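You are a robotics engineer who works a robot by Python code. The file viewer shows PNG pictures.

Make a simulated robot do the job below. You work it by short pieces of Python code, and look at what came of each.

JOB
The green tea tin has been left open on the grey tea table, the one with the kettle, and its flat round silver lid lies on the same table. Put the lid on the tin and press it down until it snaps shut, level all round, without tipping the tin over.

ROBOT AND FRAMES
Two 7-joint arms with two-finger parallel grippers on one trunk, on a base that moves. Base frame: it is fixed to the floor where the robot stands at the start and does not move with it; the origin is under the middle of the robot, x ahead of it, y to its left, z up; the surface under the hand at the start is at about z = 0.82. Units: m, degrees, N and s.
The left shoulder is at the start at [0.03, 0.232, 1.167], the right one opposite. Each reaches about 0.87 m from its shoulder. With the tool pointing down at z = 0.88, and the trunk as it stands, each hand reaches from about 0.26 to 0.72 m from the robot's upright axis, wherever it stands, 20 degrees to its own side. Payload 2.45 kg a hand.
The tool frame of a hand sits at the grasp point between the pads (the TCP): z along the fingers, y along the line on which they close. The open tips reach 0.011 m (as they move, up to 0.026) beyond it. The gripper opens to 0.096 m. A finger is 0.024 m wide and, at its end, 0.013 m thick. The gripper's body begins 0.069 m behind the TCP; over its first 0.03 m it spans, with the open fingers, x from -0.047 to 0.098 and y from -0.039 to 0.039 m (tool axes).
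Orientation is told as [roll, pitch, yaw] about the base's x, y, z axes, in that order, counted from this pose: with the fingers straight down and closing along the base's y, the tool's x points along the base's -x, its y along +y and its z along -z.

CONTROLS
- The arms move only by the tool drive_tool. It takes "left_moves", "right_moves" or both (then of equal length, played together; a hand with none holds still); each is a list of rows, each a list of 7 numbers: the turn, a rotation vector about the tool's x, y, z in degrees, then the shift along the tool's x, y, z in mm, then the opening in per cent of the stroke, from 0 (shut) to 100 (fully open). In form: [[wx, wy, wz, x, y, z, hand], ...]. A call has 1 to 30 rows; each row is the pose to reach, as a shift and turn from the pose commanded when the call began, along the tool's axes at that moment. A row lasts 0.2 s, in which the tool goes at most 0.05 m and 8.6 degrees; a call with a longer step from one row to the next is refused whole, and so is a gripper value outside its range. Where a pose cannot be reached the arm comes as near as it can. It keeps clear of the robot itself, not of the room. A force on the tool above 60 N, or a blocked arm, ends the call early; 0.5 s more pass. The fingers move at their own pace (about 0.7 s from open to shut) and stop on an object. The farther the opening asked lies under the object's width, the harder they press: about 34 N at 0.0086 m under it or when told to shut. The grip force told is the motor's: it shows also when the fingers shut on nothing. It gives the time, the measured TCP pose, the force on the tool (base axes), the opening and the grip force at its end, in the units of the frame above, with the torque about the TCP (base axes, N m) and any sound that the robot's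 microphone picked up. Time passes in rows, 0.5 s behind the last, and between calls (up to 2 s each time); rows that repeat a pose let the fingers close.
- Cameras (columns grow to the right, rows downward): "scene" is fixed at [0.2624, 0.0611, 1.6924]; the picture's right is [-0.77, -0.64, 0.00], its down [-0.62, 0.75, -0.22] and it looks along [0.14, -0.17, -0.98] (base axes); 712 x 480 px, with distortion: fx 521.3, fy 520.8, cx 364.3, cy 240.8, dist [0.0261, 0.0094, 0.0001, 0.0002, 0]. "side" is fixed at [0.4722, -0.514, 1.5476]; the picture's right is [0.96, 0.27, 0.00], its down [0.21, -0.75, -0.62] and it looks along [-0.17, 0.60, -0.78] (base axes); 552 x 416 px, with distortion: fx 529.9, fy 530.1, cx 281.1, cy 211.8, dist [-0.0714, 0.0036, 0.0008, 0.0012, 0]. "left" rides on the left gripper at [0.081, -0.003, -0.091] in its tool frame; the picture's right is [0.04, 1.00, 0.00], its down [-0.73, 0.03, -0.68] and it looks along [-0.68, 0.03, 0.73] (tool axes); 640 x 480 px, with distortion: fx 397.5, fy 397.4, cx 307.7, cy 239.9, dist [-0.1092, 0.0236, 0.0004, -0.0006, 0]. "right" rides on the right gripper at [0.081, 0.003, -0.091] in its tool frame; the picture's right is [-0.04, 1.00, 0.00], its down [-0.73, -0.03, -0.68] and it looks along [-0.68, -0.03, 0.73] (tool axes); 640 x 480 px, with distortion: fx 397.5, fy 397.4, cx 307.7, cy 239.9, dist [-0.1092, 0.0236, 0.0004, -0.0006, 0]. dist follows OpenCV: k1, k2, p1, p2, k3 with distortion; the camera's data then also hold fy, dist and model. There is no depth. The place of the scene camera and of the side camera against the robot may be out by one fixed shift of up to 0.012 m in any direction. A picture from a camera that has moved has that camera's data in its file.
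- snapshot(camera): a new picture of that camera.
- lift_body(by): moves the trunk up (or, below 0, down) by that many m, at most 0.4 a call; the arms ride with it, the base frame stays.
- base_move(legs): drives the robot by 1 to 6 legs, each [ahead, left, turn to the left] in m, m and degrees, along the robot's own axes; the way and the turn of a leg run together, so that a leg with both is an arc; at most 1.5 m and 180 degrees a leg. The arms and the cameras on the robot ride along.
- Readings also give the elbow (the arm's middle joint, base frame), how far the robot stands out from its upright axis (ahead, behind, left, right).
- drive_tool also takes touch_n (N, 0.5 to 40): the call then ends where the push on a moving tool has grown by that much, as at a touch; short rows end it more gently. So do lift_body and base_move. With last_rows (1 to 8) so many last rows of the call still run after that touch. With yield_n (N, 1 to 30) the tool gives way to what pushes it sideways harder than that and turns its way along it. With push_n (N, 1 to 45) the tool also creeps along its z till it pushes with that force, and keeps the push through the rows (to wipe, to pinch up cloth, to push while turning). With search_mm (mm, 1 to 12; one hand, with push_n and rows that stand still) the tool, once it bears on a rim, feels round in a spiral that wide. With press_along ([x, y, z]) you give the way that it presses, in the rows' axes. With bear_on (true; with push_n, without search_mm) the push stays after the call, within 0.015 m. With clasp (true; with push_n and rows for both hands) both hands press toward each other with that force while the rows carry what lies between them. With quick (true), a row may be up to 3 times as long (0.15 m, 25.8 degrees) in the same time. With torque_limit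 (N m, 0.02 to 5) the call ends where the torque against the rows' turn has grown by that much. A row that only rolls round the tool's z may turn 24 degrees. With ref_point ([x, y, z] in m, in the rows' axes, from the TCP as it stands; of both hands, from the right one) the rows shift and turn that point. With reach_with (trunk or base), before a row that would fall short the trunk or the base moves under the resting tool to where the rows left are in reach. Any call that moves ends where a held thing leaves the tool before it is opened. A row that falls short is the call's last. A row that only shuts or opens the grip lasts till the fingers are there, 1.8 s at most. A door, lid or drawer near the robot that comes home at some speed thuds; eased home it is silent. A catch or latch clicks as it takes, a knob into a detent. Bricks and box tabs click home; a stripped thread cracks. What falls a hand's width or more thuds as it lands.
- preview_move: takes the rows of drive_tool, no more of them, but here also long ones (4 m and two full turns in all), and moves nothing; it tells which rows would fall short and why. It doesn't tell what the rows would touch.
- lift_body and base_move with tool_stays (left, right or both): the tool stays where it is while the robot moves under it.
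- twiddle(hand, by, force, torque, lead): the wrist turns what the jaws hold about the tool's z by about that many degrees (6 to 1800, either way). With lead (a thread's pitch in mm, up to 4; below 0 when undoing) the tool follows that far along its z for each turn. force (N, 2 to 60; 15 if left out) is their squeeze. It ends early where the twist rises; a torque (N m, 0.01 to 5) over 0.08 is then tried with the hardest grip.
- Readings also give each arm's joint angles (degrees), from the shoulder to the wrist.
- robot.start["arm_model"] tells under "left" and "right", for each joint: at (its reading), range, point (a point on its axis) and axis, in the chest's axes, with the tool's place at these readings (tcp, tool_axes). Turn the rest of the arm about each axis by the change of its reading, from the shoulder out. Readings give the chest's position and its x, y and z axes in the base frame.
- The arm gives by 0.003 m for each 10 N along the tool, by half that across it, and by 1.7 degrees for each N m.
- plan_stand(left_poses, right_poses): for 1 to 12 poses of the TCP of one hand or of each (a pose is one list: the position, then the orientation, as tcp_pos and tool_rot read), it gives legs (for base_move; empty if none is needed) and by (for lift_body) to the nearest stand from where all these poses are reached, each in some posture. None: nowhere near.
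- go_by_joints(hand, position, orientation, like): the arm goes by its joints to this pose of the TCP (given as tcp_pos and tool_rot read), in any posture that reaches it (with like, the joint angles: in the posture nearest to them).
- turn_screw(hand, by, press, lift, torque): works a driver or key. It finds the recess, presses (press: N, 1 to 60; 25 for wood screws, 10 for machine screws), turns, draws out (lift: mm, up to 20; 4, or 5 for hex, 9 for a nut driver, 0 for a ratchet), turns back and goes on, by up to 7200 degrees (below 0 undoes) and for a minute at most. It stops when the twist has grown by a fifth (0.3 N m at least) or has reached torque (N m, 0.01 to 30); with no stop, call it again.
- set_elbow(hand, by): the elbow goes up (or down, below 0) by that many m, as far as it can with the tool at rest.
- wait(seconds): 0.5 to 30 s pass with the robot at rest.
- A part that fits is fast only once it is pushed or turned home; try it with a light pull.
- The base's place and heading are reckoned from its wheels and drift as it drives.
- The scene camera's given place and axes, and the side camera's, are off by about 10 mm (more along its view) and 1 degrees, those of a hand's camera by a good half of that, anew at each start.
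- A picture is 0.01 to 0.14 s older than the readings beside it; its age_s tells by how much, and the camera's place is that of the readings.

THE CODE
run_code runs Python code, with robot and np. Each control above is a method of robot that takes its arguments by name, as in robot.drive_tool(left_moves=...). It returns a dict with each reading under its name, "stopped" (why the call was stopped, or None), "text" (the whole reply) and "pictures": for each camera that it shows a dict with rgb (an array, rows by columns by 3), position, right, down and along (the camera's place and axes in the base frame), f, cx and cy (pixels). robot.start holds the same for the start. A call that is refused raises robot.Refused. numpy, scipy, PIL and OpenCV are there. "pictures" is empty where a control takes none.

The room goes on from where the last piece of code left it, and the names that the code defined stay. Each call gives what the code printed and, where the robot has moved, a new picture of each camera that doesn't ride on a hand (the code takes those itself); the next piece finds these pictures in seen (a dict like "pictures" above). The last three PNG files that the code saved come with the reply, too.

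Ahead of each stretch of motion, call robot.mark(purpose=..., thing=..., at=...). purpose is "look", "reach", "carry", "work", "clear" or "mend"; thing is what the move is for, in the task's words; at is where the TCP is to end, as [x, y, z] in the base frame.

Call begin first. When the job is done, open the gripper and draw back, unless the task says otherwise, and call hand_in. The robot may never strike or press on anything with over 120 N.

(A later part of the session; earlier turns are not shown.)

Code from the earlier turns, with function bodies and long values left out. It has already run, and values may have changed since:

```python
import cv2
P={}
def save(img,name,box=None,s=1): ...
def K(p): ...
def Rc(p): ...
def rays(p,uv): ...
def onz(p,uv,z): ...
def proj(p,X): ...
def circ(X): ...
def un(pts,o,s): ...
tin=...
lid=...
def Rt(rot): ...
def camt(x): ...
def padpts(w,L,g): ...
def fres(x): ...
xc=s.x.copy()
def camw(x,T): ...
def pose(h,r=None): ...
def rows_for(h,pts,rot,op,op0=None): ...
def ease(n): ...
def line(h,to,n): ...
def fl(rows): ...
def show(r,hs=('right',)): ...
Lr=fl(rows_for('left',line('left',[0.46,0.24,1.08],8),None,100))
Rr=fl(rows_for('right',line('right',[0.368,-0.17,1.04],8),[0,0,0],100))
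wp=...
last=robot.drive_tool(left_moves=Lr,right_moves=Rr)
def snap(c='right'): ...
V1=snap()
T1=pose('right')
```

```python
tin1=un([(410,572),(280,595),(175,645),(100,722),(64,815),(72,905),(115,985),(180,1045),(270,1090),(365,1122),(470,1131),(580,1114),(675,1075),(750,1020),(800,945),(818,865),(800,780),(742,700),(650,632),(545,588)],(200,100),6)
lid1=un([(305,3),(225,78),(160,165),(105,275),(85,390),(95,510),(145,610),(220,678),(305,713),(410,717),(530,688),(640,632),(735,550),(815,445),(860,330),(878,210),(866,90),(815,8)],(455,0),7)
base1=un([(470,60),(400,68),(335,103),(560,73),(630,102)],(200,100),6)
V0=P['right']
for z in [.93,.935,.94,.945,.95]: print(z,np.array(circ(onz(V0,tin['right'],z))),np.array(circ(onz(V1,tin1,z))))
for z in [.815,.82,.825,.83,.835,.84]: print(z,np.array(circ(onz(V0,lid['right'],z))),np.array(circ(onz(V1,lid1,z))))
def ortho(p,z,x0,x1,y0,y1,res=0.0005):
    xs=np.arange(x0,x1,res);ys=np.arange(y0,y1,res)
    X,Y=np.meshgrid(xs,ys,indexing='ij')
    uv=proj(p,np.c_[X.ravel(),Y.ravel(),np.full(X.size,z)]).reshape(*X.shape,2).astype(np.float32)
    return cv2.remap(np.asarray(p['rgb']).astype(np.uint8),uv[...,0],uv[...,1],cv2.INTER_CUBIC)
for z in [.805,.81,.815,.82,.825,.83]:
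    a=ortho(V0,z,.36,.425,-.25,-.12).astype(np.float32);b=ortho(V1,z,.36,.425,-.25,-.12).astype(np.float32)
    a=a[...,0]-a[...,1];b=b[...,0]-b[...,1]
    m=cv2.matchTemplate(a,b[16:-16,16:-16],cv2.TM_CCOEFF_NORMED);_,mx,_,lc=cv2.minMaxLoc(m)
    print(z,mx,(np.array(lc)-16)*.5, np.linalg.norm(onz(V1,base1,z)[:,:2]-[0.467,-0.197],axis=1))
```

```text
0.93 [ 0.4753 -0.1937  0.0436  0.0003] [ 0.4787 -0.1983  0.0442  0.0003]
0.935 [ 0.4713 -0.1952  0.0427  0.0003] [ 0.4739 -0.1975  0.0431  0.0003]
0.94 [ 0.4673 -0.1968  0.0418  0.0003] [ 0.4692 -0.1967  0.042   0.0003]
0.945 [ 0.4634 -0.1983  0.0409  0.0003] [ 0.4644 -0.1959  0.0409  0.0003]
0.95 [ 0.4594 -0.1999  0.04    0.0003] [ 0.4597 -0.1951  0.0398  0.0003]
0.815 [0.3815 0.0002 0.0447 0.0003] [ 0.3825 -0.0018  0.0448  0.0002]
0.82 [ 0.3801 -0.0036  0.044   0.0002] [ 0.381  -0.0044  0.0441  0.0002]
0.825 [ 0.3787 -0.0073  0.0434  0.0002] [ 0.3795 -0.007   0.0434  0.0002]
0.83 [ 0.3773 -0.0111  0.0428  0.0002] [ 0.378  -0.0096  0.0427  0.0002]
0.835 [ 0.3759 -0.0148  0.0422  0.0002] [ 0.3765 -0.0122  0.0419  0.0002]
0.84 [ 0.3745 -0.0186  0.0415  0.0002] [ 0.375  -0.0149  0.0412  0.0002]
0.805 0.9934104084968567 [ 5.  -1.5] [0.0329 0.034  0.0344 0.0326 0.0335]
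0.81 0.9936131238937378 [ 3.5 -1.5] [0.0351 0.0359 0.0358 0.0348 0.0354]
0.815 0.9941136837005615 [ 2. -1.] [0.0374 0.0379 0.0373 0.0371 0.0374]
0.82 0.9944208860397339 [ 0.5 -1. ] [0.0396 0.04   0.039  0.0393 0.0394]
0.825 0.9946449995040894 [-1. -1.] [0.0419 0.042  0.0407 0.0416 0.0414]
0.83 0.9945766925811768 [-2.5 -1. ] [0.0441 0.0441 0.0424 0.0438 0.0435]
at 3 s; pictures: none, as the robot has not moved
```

```python
def bez(ctrl,n):
    from math import comb
    c=np.array(ctrl,float);k=len(c)-1
    t=np.linspace(0,1,400)[:,None]
    B=sum(comb(k,i)*t**i*(1-t)**(k-i)*c[i] for i in range(k+1))
    s=np.r_[0,np.cumsum(np.linalg.norm(np.diff(B,axis=0),axis=1))];s/=s[-1]
    return [np.array([np.interp(e,s,B[:,j]) for j in range(3)]) for e in ease(n)]
p0=pose('right')[0]
pts=bez([p0,[0.378,-0.02,0.97],[0.379,-0.008,0.88]],9)
Rr2=fl(rows_for('right',pts,[0,0,0],100))
last=robot.drive_tool(right_moves=Rr2);show(last)
V2=snap();T2=pose('right')
print({k:v for k,v in V2.items() if k!='rgb'})
print(T2[1].T@(V2['position']-T2[0]))
save(V2['rgb'],'r.png',s=2)
```

```text
t 5.5 stopped None
{'right_tcp_pos': [0.3773, -0.0102, 0.8798], 'right_tool_rot': [0.3, -0.3, 0.0], 'right_ft_force': [0.7, 0.4, 0.0], 'right_wrist_torque': [0.01, 0.03, -0.02], 'right_width': 0.0961, 'right_grip_force': 0.1, 'right_joint angles': [79.7, 21.4, -89.5, 113.4, -103.5, 90.6, -88.2], 'right_elbow': [0.3533, -0.3317, 1.0903], "right joints allow a turn about the tool's z of": [270.0, -80.0]}
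{'position': array([ 0.296 , -0.0087,  0.9708]), 'right': array([0.0404, 0.9992, 0.0023]), 'down': array([ 0.7304, -0.031 ,  0.6823]), 'along': array([ 0.6818, -0.0259, -0.7311]), 'f': 397.5, 'cx': 307.7, 'cy': 239.9, 'fy': 397.4, 'dist': array([-0.1092,  0.0236,  0.0004, -0.0006,  0.    ]), 'model': 'radial', 'age_s': 0.106}
[ 0.0808  0.002  -0.0914]
at 6 s; pictures: scene, side, r.png
```

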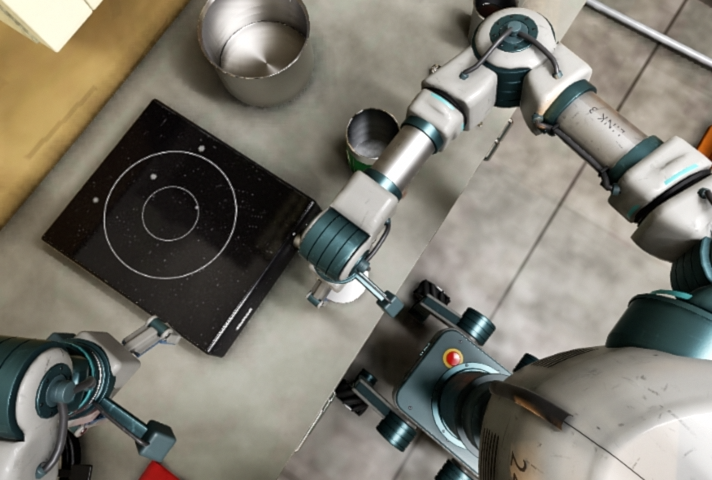

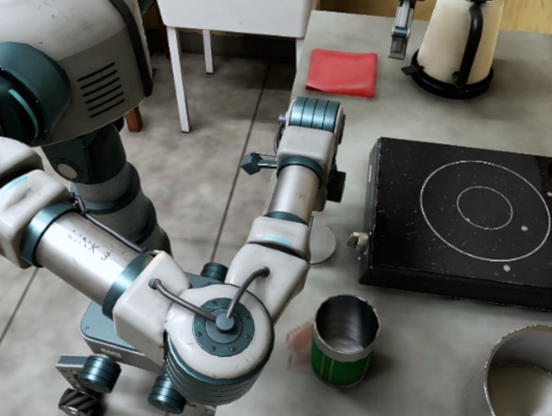

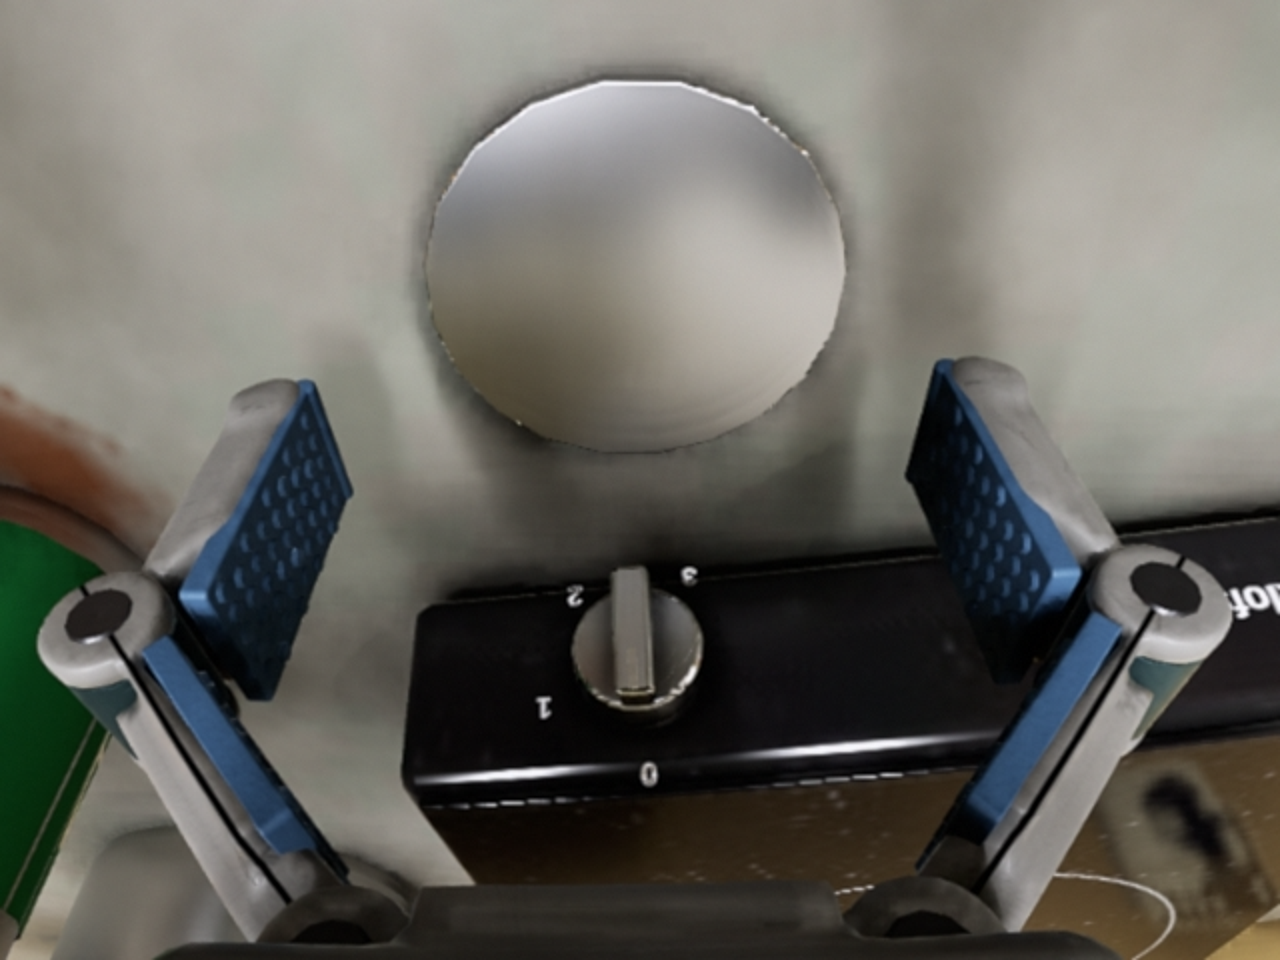

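```python
save(V2['rgb'],'a.png',(200,20,440,240),5)
lid2=un([(640,80),(565,92),(502,123),(455,175),(430,238),(430,305),(455,365),(497,410),(555,442),(618,453),(685,447),(748,425),(800,382),(835,330),(846,255),(826,185),(782,130),(718,93)],(0,0),2)
for z in [.82,.825,.83,.835,.84]: print(z,np.array(circ(onz(V0,lid['right'],z))),np.array(circ(onz(V1,lid1,z))),np.array(circ(onz(V2,lid2,z))),np.array(circ(onz(camw(xc,T2),lid2,z))))
```

```text
0.82 [ 0.3801 -0.0036  0.044   0.0002] [ 0.381  -0.0044  0.0441  0.0002] [ 0.3831 -0.0075  0.0448  0.0002] [ 0.3813 -0.0072  0.044   0.0002]
0.825 [ 0.3787 -0.0073  0.0434  0.0002] [ 0.3795 -0.007   0.0434  0.0002] [ 0.3802 -0.0075  0.0434  0.0002] [ 0.3784 -0.0072  0.0425  0.0002]
0.83 [ 0.3773 -0.0111  0.0428  0.0002] [ 0.378  -0.0096  0.0427  0.0002] [ 0.3773 -0.0076  0.0419  0.0002] [ 0.3755 -0.0073  0.041   0.0002]
0.835 [ 0.3759 -0.0148  0.0422  0.0002] [ 0.3765 -0.0122  0.0419  0.0002] [ 0.3744 -0.0076  0.0404  0.0002] [ 0.3726 -0.0074  0.0395  0.0002]
0.84 [ 0.3745 -0.0186  0.0415  0.0002] [ 0.375  -0.0149  0.0412  0.0002] [ 0.3715 -0.0076  0.0389  0.0002] [ 0.3697 -0.0074  0.038   0.0002]
at 6 s; pictures: a.png
```

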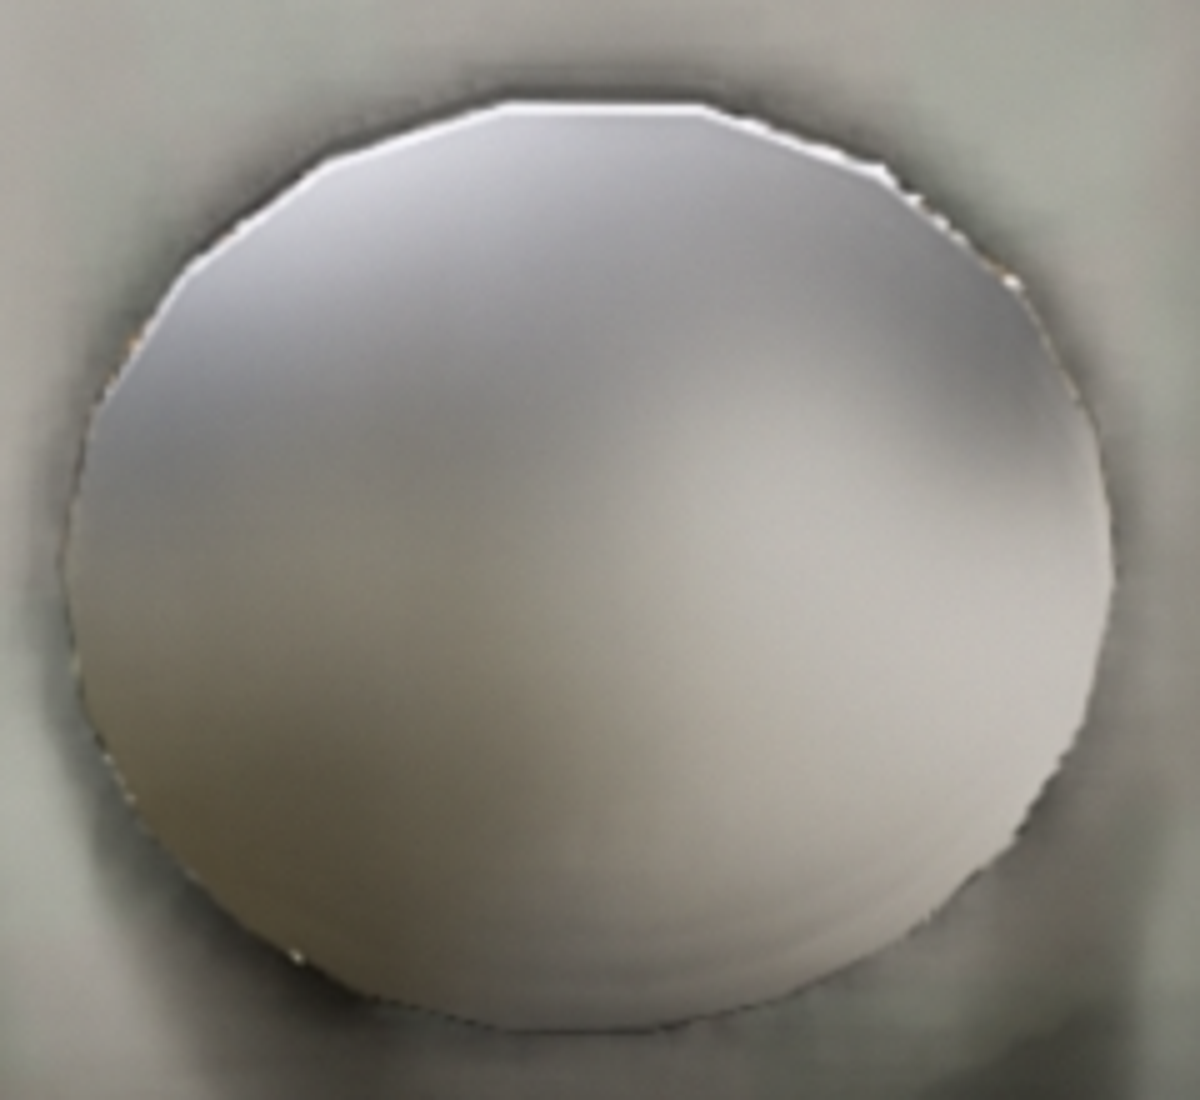

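```python
ims=[]
for z in [.81,.815,.82,.825]:
    o=[ortho(V,z,.37,.46,-.19,-.11) for V in (V0,V1,V2)]
    ims.append(np.concatenate(o,1))
    c=[cv2.GaussianBlur((a[...,0].astype(np.float32)-a[...,1])/(a.astype(np.float32).sum(2)+1),(0,0),1) for a in o]
    for k in (0,1):
        m=cv2.matchTemplate(c[k],c[2][50:125,85:135],cv2.TM_CCOEFF_NORMED);_,mx,_,lc=cv2.minMaxLoc(m)
        print(z,k,mx,(np.array(lc)-[85,50])*.5)
save(np.concatenate(ims,0),'a.png',s=1.7)
def tri(obs):
    A=np.zeros((3,3));b=np.zeros(3)
    for p,uv in obs:
        d=rays(p,uv)[0];M=np.eye(3)-np.outer(d,d);A+=M;b+=M@p['position']
    X=np.linalg.solve(A,b);return X,[proj(p,X)[0]-np.ravel(uv) for p,uv in obs]
print('2',tri([(V0,un([(145,808)],(540,0),6)),(V1,un([(957,308)],(0,0),2)),(V2,un([(574,596)],(0,0),2))]))
```

```text
0.81 0 0.8033576607704163 [12.5 -5. ]
0.81 1 0.8801941871643066 [11.  -4.5]
0.815 0 0.8984765410423279 [ 7.5 -4. ]
0.815 1 0.9065210819244385 [ 6. -3.]
0.82 0 0.9829601645469666 [ 2.5 -2. ]
0.82 1 0.9839386940002441 [ 2.  -0.5]
0.825 0 0.9971284866333008 [-4.   0.5]
0.825 1 0.9972353577613831 [-3.  1.]
2 (array([ 0.4639, -0.0265,  0.8359]), [array([0.0692, 0.7447]), array([-0.0483, -0.8067]), array([-0.0794, -0.0487])])
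at 6 s; pictures: a.png
```

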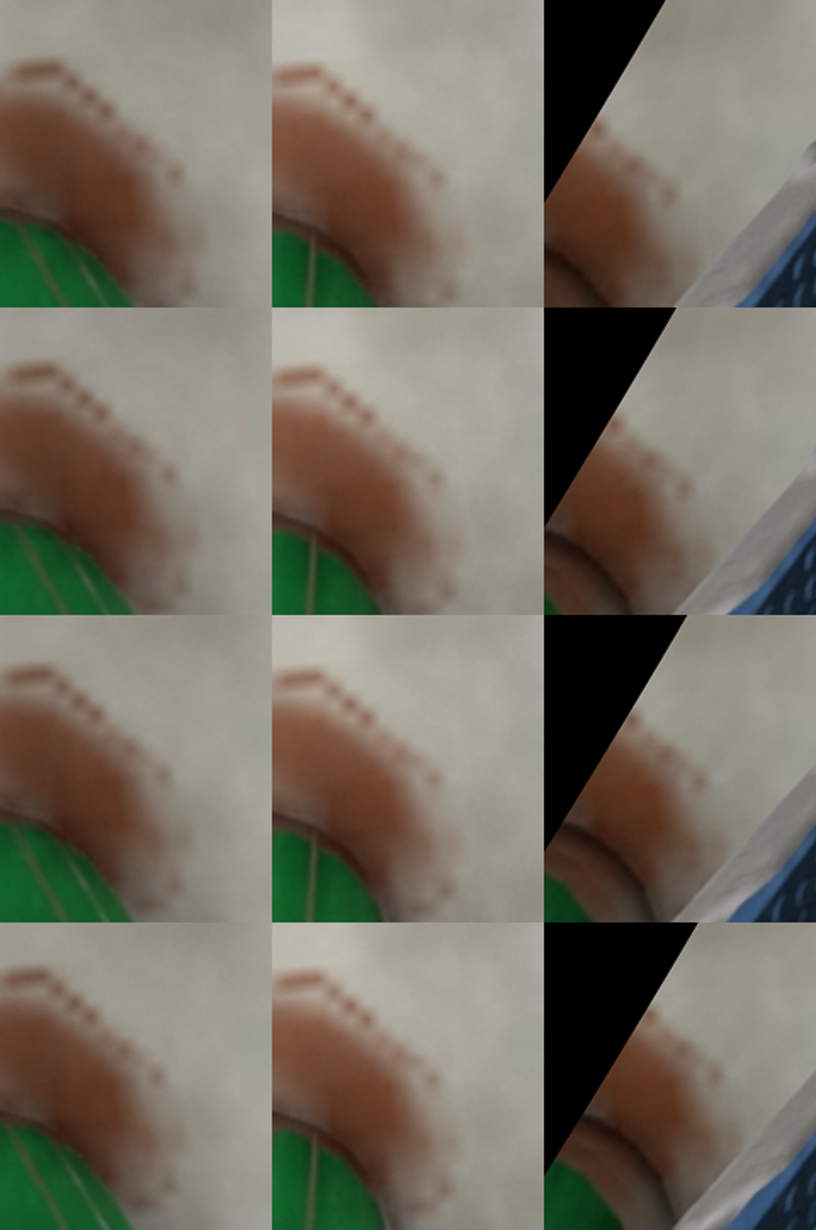

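```python
qc=camt(xc)
def tool2w(V,Xt):
    Xc=(np.array(Xt,float)-qc['position'])@Rc(qc).T
    return Xc@Rc(V)+V['position']
tipw=tool2w(V2,[0,0,0.011]);print(tipw)
d=np.array([0.3799,-0.0075,0.822+0.0017+0.007])-tipw;print(d)
def rel(d,n,op,rvw=(0,0,0),h='right',prof=None,hold=0):
    Ra=pose(h)[1];e=ease(n) if prof is None else prof
    rows=[[*(Ra.T@np.array(rvw,float)*s),*(Ra.T@np.array(d)*1000*s),op] for s in e]
    return fl(rows+[rows[-1]]*hold)
last=robot.drive_tool(right_moves=rel(d,5,96,rvw=(-0.2,0.2,0)));show(last)
V3=snap();T3=pose('right')
print({k:v for k,v in V3.items() if k!='rgb'})
save(V3['rgb'],'r.png',s=2)
```

```text
[ 0.3776 -0.0102  0.8717]
[ 0.0023  0.0027 -0.041 ]
t 7.0 stopped None
{'right_tcp_pos': [0.3822, -0.0075, 0.8395], 'right_tool_rot': [-0.1, 0.0, 0.0], 'right_ft_force': [0.4, -0.1, -0.1], 'right_wrist_torque': [0.03, 0.02, 0.02], 'right_width': 0.092, 'right_grip_force': 0.0, 'right_joint angles': [76.5, 20.7, -92.5, 110.0, -107.5, 87.5, -90.0], 'right_elbow': [0.3475, -0.3256, 1.0756], "right joints allow a turn about the tool's z of": [270.0, -80.0]}
{'position': array([ 0.3009, -0.0048,  0.9294]), 'right': array([ 0.0401,  0.9992, -0.0012]), 'down': array([ 0.733 , -0.0286,  0.6797]), 'along': array([ 0.6791, -0.0281, -0.7335]), 'f': 397.5, 'cx': 307.7, 'cy': 239.9, 'fy': 397.4, 'dist': array([-0.1092,  0.0236,  0.0004, -0.0006,  0.    ]), 'model': 'radial', 'age_s': 0.086}
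at 7 s; pictures: scene, side, r.png
```

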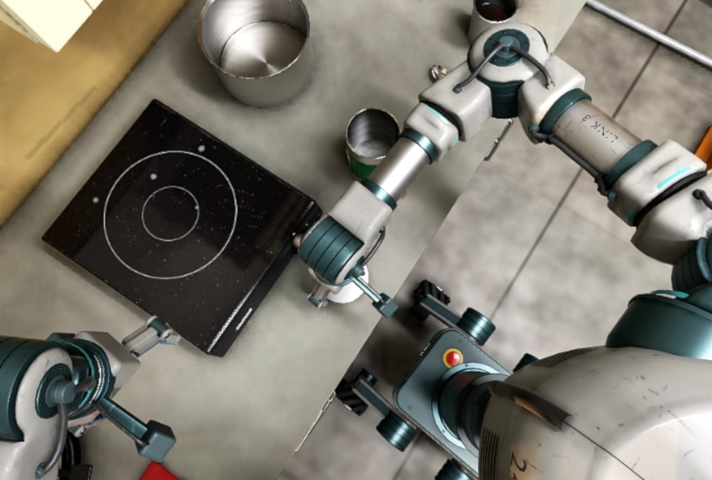

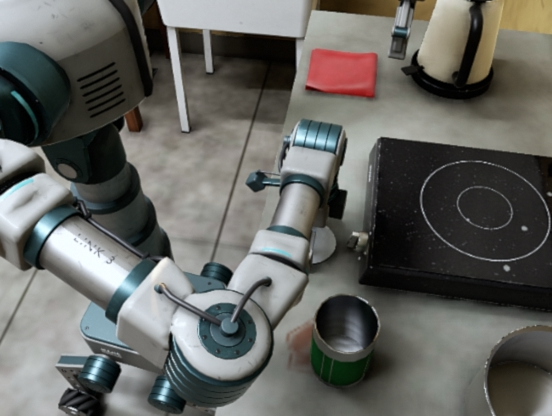

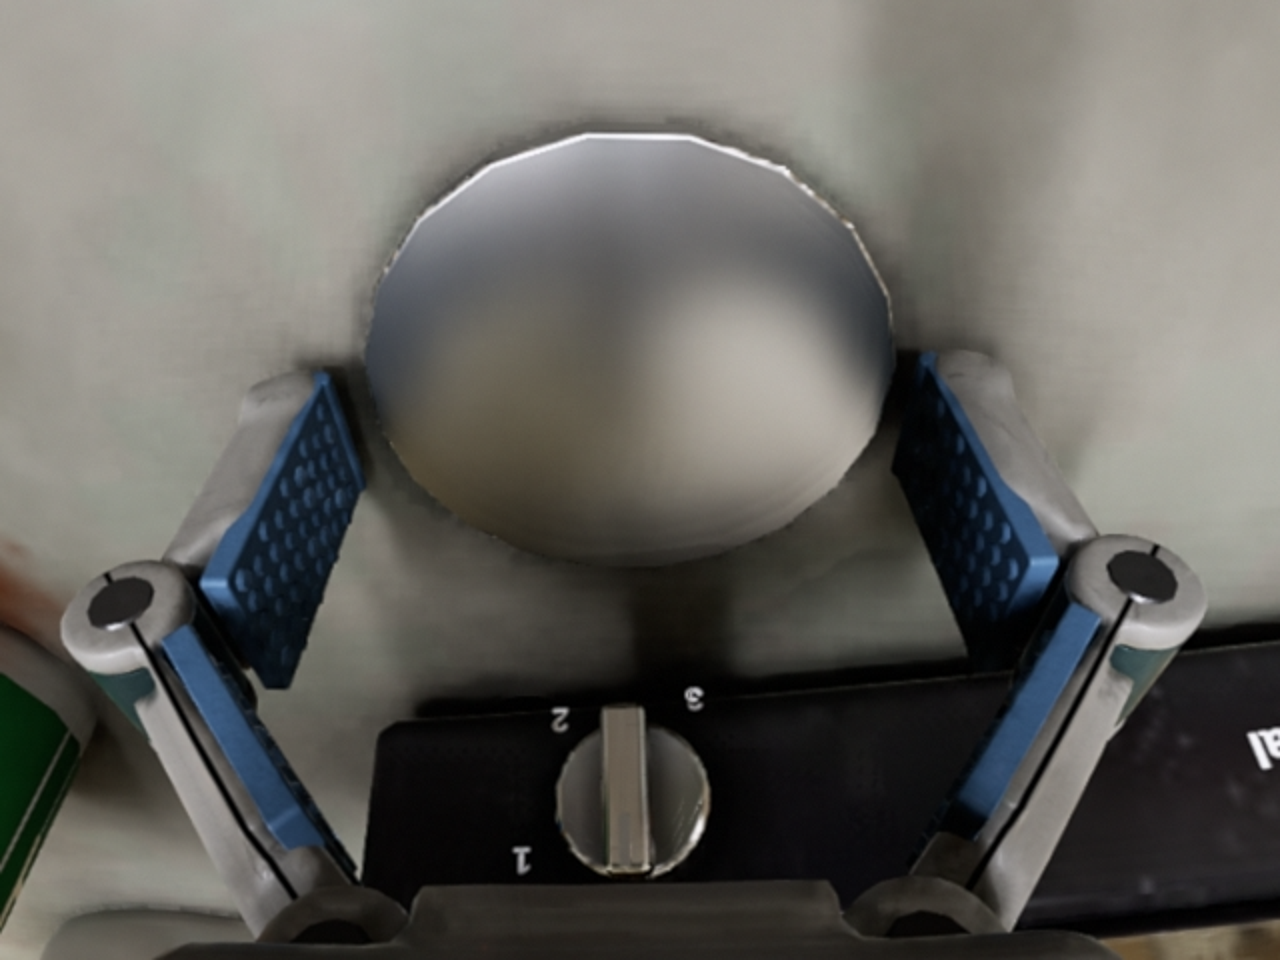

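```python
lid3=un([(640,133),(540,148),(455,190),(395,252),(367,325),(371,395),(402,460),(460,520),(530,553),(635,568),(730,550),(800,513),(855,450),(888,385),(892,325),(868,258),(818,195),(738,151)],(0,0),2)
for z in [0.014,0.016,0.018,0.02,0.022]: print(z,np.array(circ(onz(qc,lid3,z))))
for z in [0.055,0.057,0.059,0.061,0.063]: print(z,np.array(circ(onz(qc,lid2,z))))
for z in [.82,.825,.83]: print(z,np.array(circ(onz(V3,lid3,z))))
save(V3['rgb'],'a.png',(100,140,230,300),6)
save(V3['rgb'],'b.png',(400,130,530,290),6)
```

```text
0.014 [0.0048 0.0007 0.0416 0.0003]
0.016 [0.0033 0.0006 0.0424 0.0003]
0.018 [0.0018 0.0006 0.0433 0.0003]
0.02 [0.0003 0.0006 0.0441 0.0003]
0.022 [-0.0012  0.0006  0.0449  0.0003]
0.055 [-0.0008  0.0026  0.0425  0.0002]
0.057 [-0.002   0.0026  0.0431  0.0002]
0.059 [-0.0031  0.0027  0.0437  0.0002]
0.061 [-0.0043  0.0027  0.0443  0.0002]
0.063 [-0.0054  0.0027  0.0449  0.0002]
0.82 [ 0.3826 -0.0061  0.0445  0.0003]
0.825 [ 0.3788 -0.006   0.0424  0.0003]
0.83 [ 0.3751 -0.006   0.0404  0.0003]
at 7 s; pictures: a.png, b.png
```

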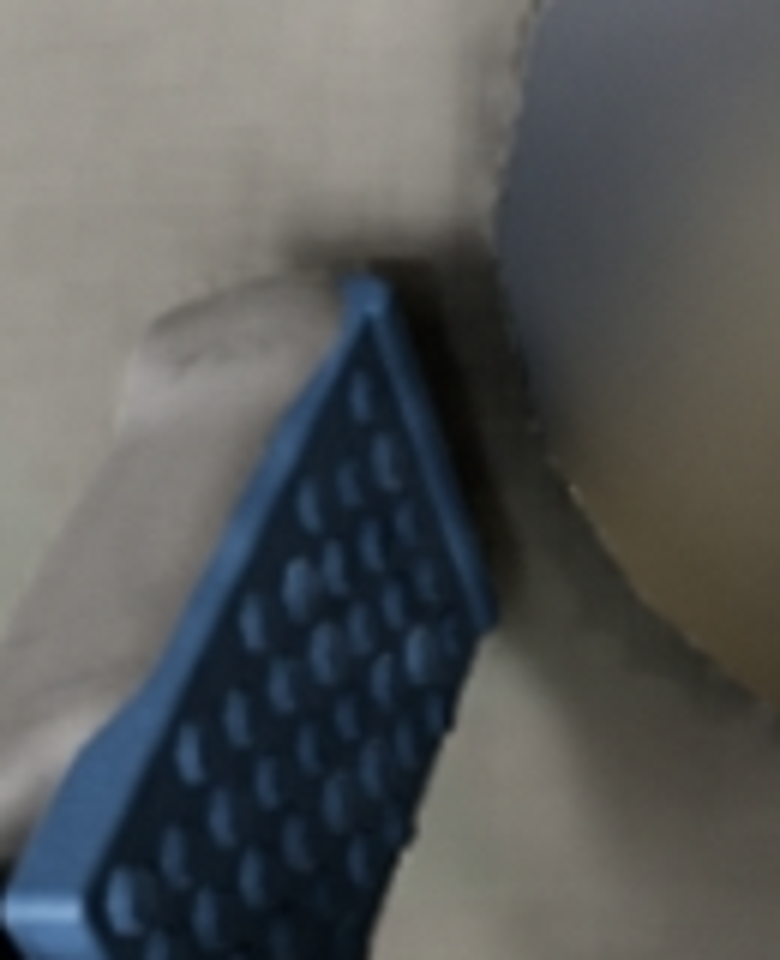

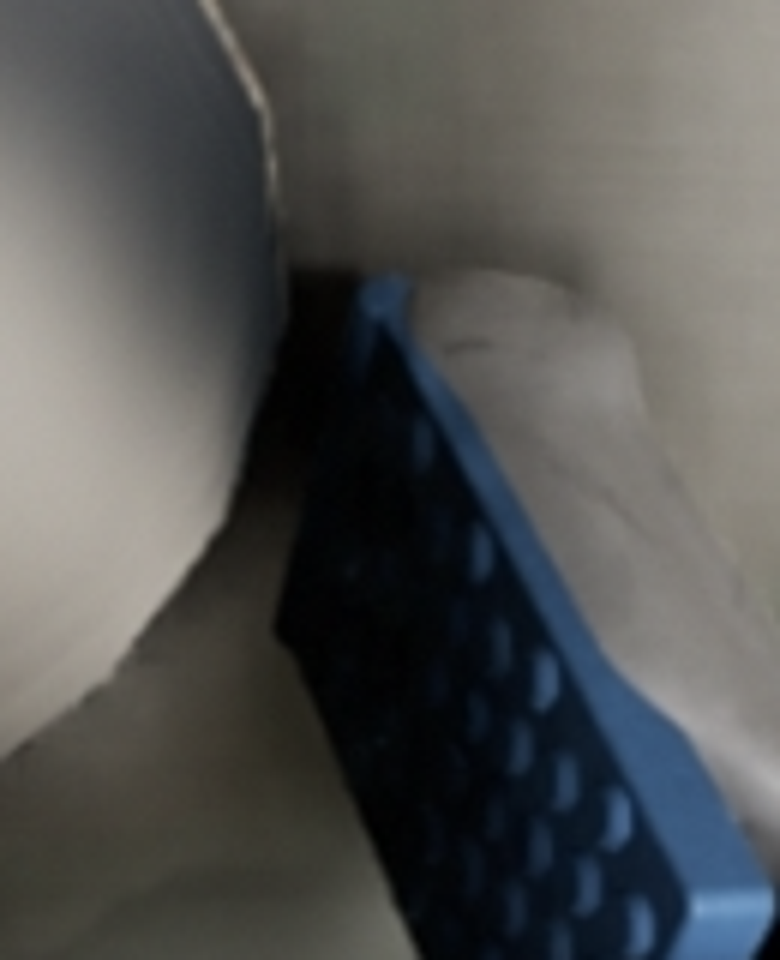

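```python
rows=[[0,0,0,1.0,0.3,2,96],[0,0,0,1.9,0.6,4,96]]+[[0,0,0,1.9,0.6,z,96] for z in [5.5,6.7,7.6,8.3,9,9.6,10.2,10.8,11.4,12,12.6,13.2,13.8,14.4,15]]
last=robot.drive_tool(right_moves=rows,touch_n=2.5);print(last['text'])
V4=snap();T4=pose('right')
print({k:v for k,v in V4.items() if k!='rgb'})
save(V4['rgb'],'r.png',s=2)
```

```text
t: 8.9
left_tcp_pos: [0.4584, 0.2413, 1.0798]
left_tool_rot: [0.0, 0.1, 0.0]
left_ft_force: [-0.6, 0.2, -0.8]
left_wrist_torque: [0.01, 0.0, 0.0]
left_width: 0.0962
left_grip_force: 0.0
left_joint angles: [101.4, 51.4, -79.9, 107.2, -79.9, 104.3, -122.4]
left_elbow: [0.2646, 0.4849, 1.2043]
right_tcp_pos: [0.3803, -0.0071, 0.8319]
right_tool_rot: [0.0, 0.0, 0.0]
right_ft_force: [-1.2, -0.5, 1.0]
right_wrist_torque: [0.04, 0.0, -0.01]
right_width: 0.092
right_grip_force: 0.6
right_joint angles: [75.9, 20.4, -93.0, 109.6, -108.3, 87.0, -90.0]
right_elbow: [0.3471, -0.3258, 1.0695]
right joints allow a turn about the tool's z of: [280.0, -80.0]
trunk travel left (down, up): [-0.334, 0.233]
robot x, y, heading: [0.0007, 0.0025, -0.2]
stands out: [0.511, 0.276, 0.556, 0.379]
chest position: [0.015, 0.002, 1.1664]
chest axes: [[0.9985, -0.0001, -0.0545], [0.0, 1.0, -0.0014], [0.0545, 0.0014, 0.9985]]
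stopped in row 7 (right hand): the force on the tool changed by as much as was asked; the commanded pose now lies on the row's line, as far along as the tool got
{'position': array([ 0.299 , -0.0051,  0.9228]), 'right': array([ 0.04  ,  0.9992, -0.0006]), 'down': array([ 0.7324, -0.0289,  0.6803]), 'along': array([ 0.6798, -0.0276, -0.733 ]), 'f': 397.5, 'cx': 307.7, 'cy': 239.9, 'fy': 397.4, 'dist': array([-0.1092,  0.0236,  0.0004, -0.0006,  0.    ]), 'model': 'radial', 'age_s': 0.105}
at 9 s; pictures: scene, side, r.png
```

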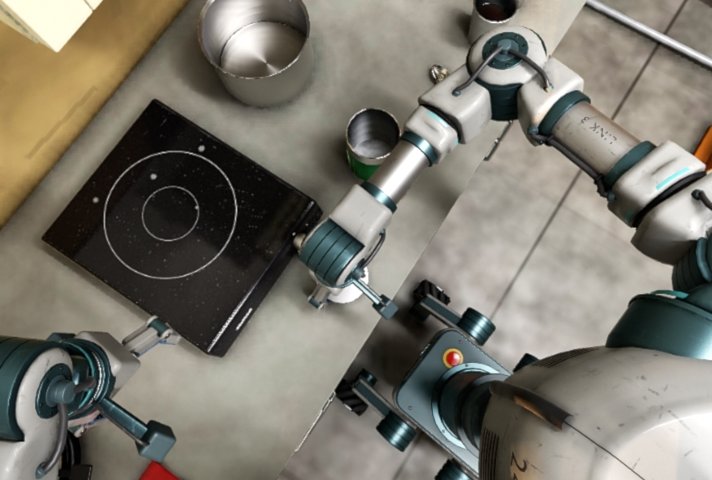

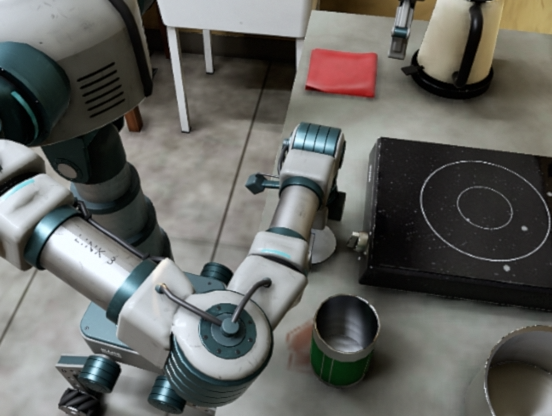

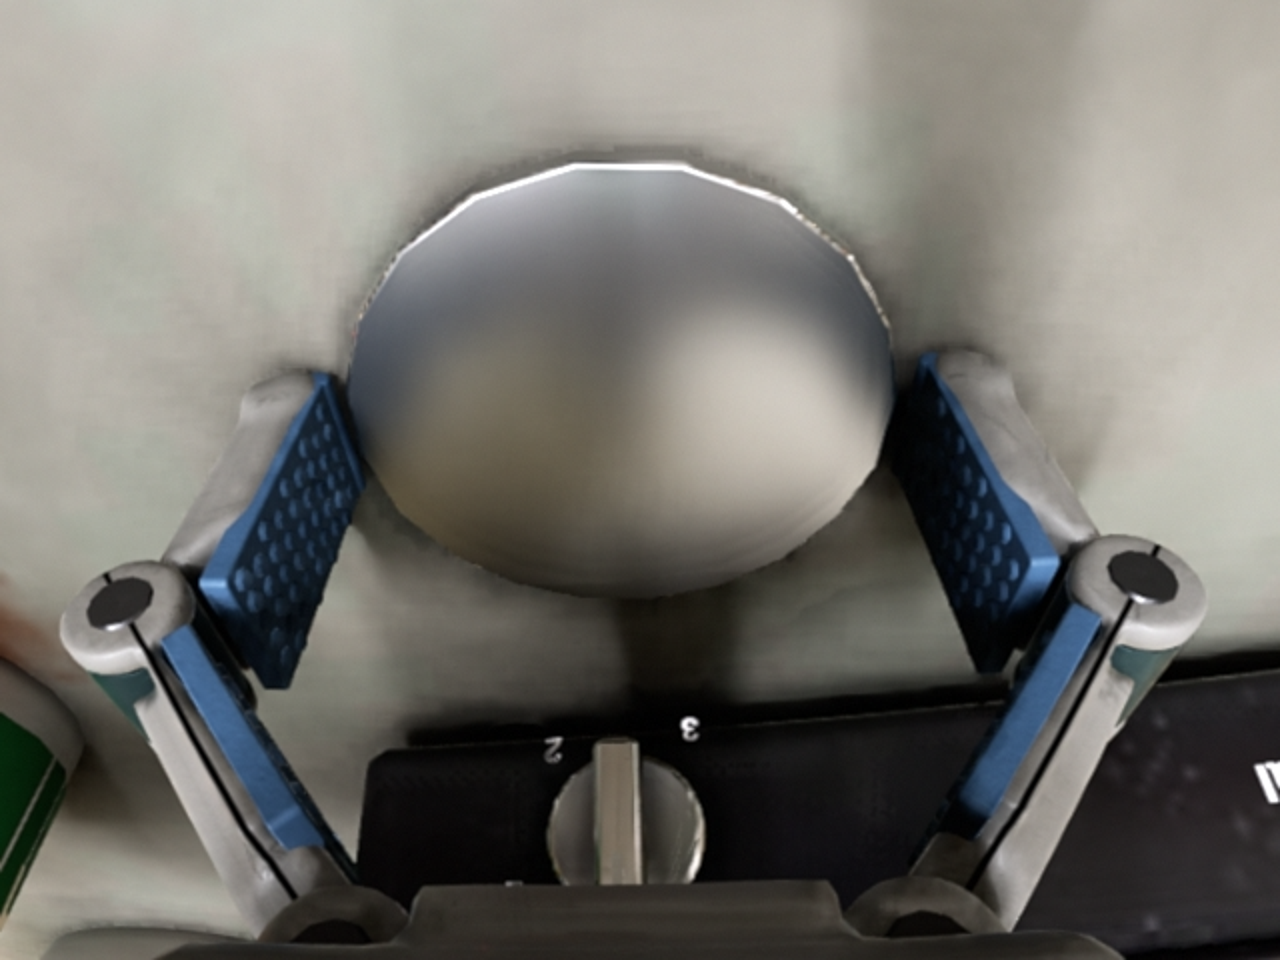

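```python
lid4=un([(628,163),(522,179),(435,225),(376,290),(350,360),(357,430),(392,497),(450,552),(525,586),(627,599),(725,581),(795,548),(853,487),(888,420),(892,358),(870,290),(818,229),(735,182)],(0,0),2)
for z in [0.008,0.01,0.012,0.014]: print(z,np.array(circ(onz(qc,lid4,z))))
def gam(a,g=0.55): return (255*(np.asarray(a)/255.)**g).astype(np.uint8)
save(gam(V4['rgb']),'a.png',(130,160,220,280),8)
save(gam(V4['rgb']),'b.png',(410,150,500,270),8)
```

```text
0.008 [ 0.0029 -0.0006  0.0419  0.0003]
0.01 [ 0.0013 -0.0007  0.0427  0.0003]
0.012 [-0.0004 -0.0007  0.0436  0.0003]
0.014 [-0.002  -0.0008  0.0445  0.0003]
at 9 s; pictures: a.png, b.png
```

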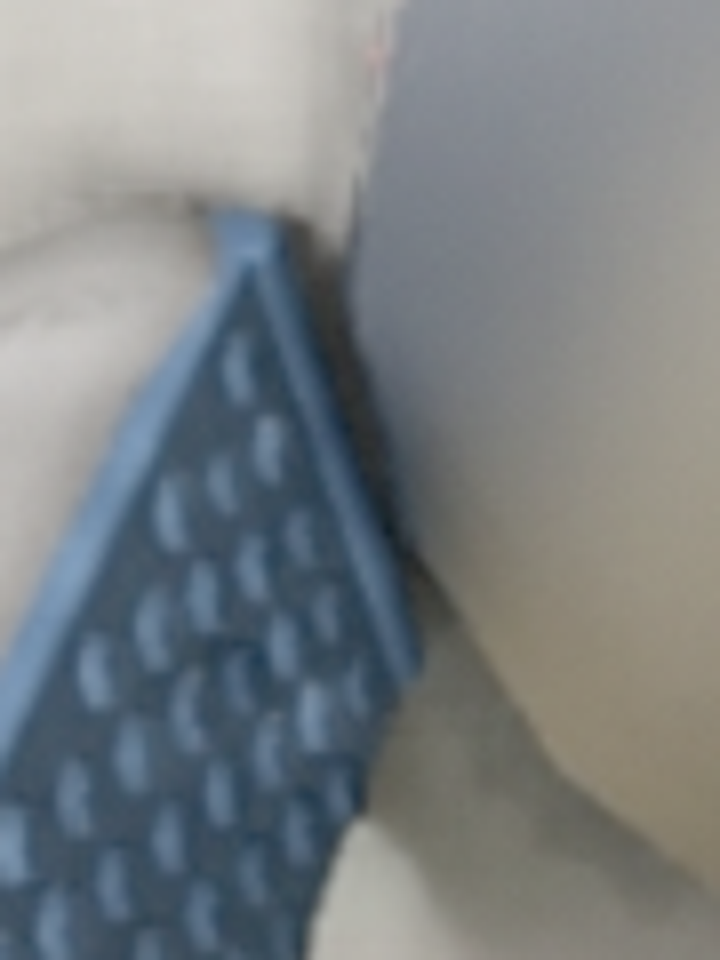

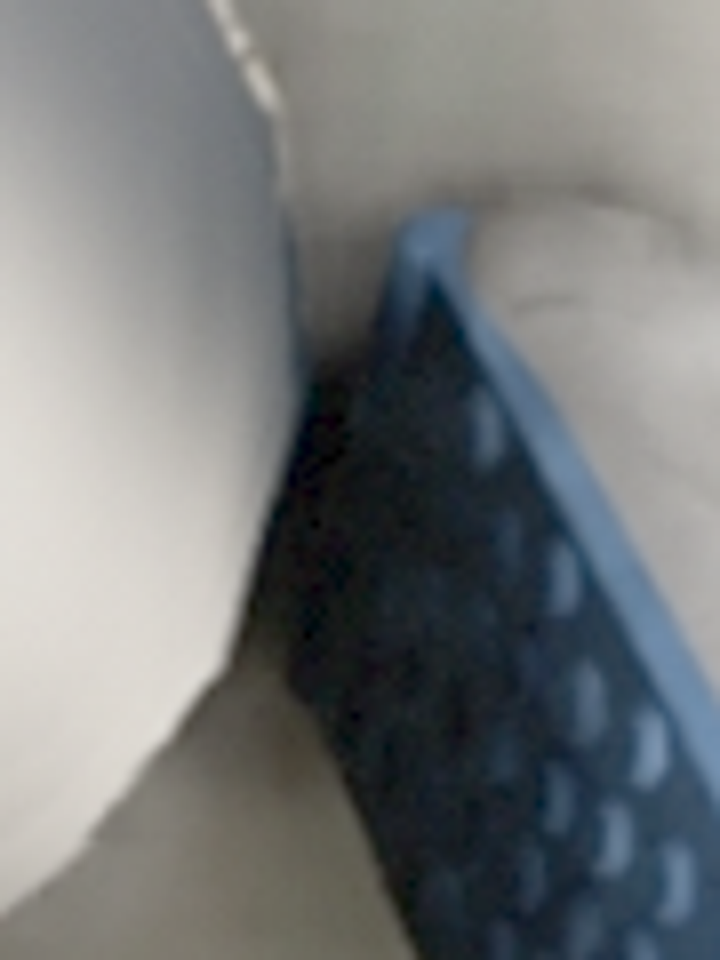

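```python
rows=[[0,0,0,0,-0.4,-0.7,85]]*4
last=robot.drive_tool(right_moves=rows);show(last)
V5=snap();T5=pose('right')
print({k:v for k,v in V5.items() if k!='rgb'})
save(gam(V5['rgb'],.7),'r.png',(100,50,540,350),s=3)
```

```text
t 10.2 stopped None
{'right_tcp_pos': [0.3805, -0.0065, 0.8348], 'right_tool_rot': [0.0, -0.2, -0.1], 'right_ft_force': [0.9, 0.2, 3.3], 'right_mean force': [0.52, 0.05, 4.32], 'right_wrist_torque': [0.15, 0.03, -0.02], 'right_width': 0.0877, 'right_grip_force': 19.3, 'right_joint angles': [76.1, 20.5, -92.9, 110.0, -108.3, 87.2, -89.5], 'right_elbow': [0.3466, -0.3263, 1.0722], "right joints allow a turn about the tool's z of": [270.0, -80.0]}
{'position': array([ 0.2987, -0.0038,  0.9246]), 'right': array([0.0411, 0.9991, 0.    ]), 'down': array([ 0.7298, -0.03  ,  0.683 ]), 'along': array([ 0.6824, -0.028 , -0.7305]), 'f': 397.5, 'cx': 307.7, 'cy': 239.9, 'fy': 397.4, 'dist': array([-0.1092,  0.0236,  0.0004, -0.0006,  0.    ]), 'model': 'radial', 'age_s': 0.103}
at 10 s; pictures: scene, side, r.png
```

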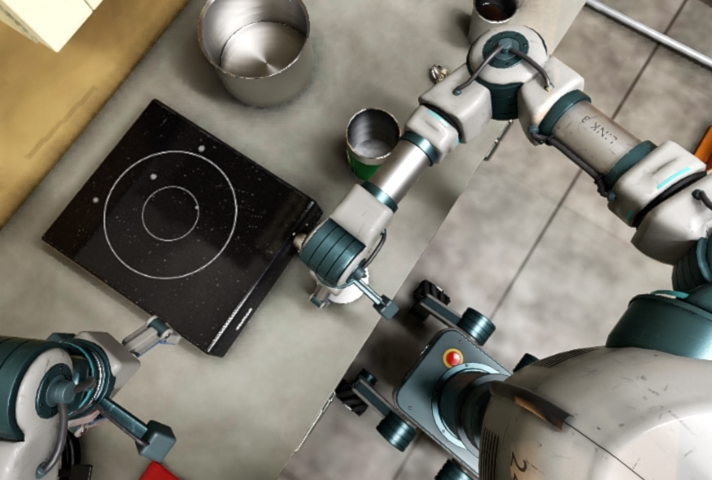

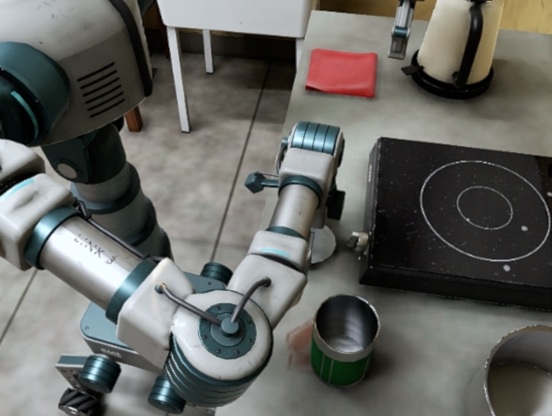

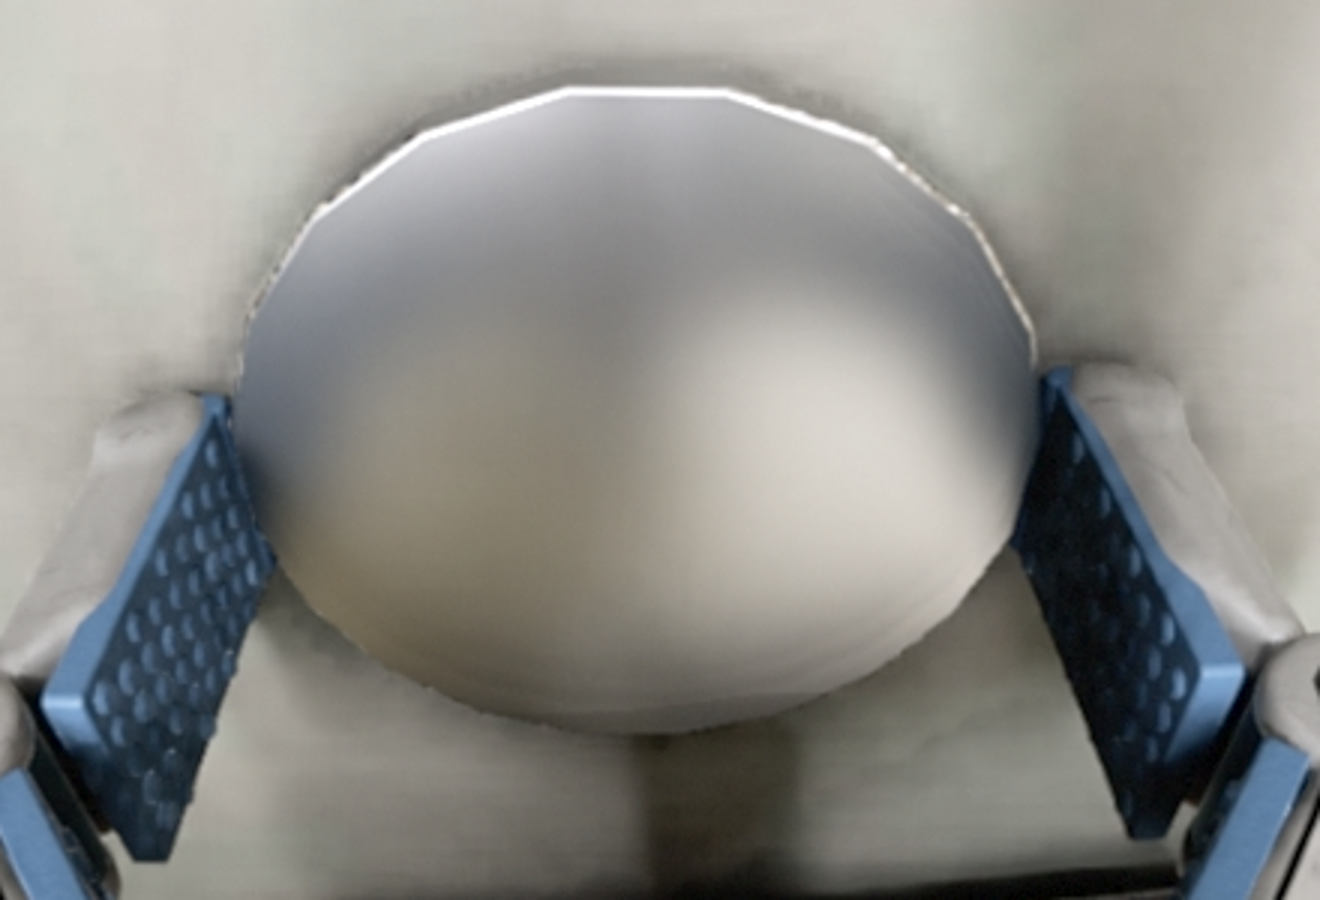

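```python
robot.mark(purpose='carry',thing='flat round silver lid',at=[0.468,-0.197,0.953])
last=robot.drive_tool(right_moves=rel([0,0,0.03],5,85));show(last)
V6=snap();T6=pose('right')
print({k:v for k,v in V6.items() if k!='rgb'})
save(gam(V6['rgb'],.7),'r.png',(100,50,540,350),s=3)
```

```text
t 11.4 stopped None
{'right_tcp_pos': [0.381, -0.0053, 0.8628], 'right_tool_rot': [-0.4, -0.2, 0.0], 'right_ft_force': [0.2, -0.2, -0.6], 'right_wrist_torque': [-0.01, 0.01, -0.02], 'right_width': 0.0877, 'right_grip_force': 19.4, 'right_joint angles': [78.6, 20.2, -90.9, 111.2, -105.2, 89.6, -88.9], 'right_elbow': [0.3557, -0.3229, 1.0837], "right joints allow a turn about the tool's z of": [270.0, -80.0]}
{'position': array([ 0.2983, -0.0026,  0.9541]), 'right': array([ 0.0396,  0.9992, -0.0057]), 'down': array([ 0.7294, -0.025 ,  0.6836]), 'along': array([ 0.6829, -0.0312, -0.7298]), 'f': 397.5, 'cx': 307.7, 'cy': 239.9, 'fy': 397.4, 'dist': array([-0.1092,  0.0236,  0.0004, -0.0006,  0.    ]), 'model': 'radial', 'age_s': 0.094}
at 11 s; pictures: scene, side, r.png
```

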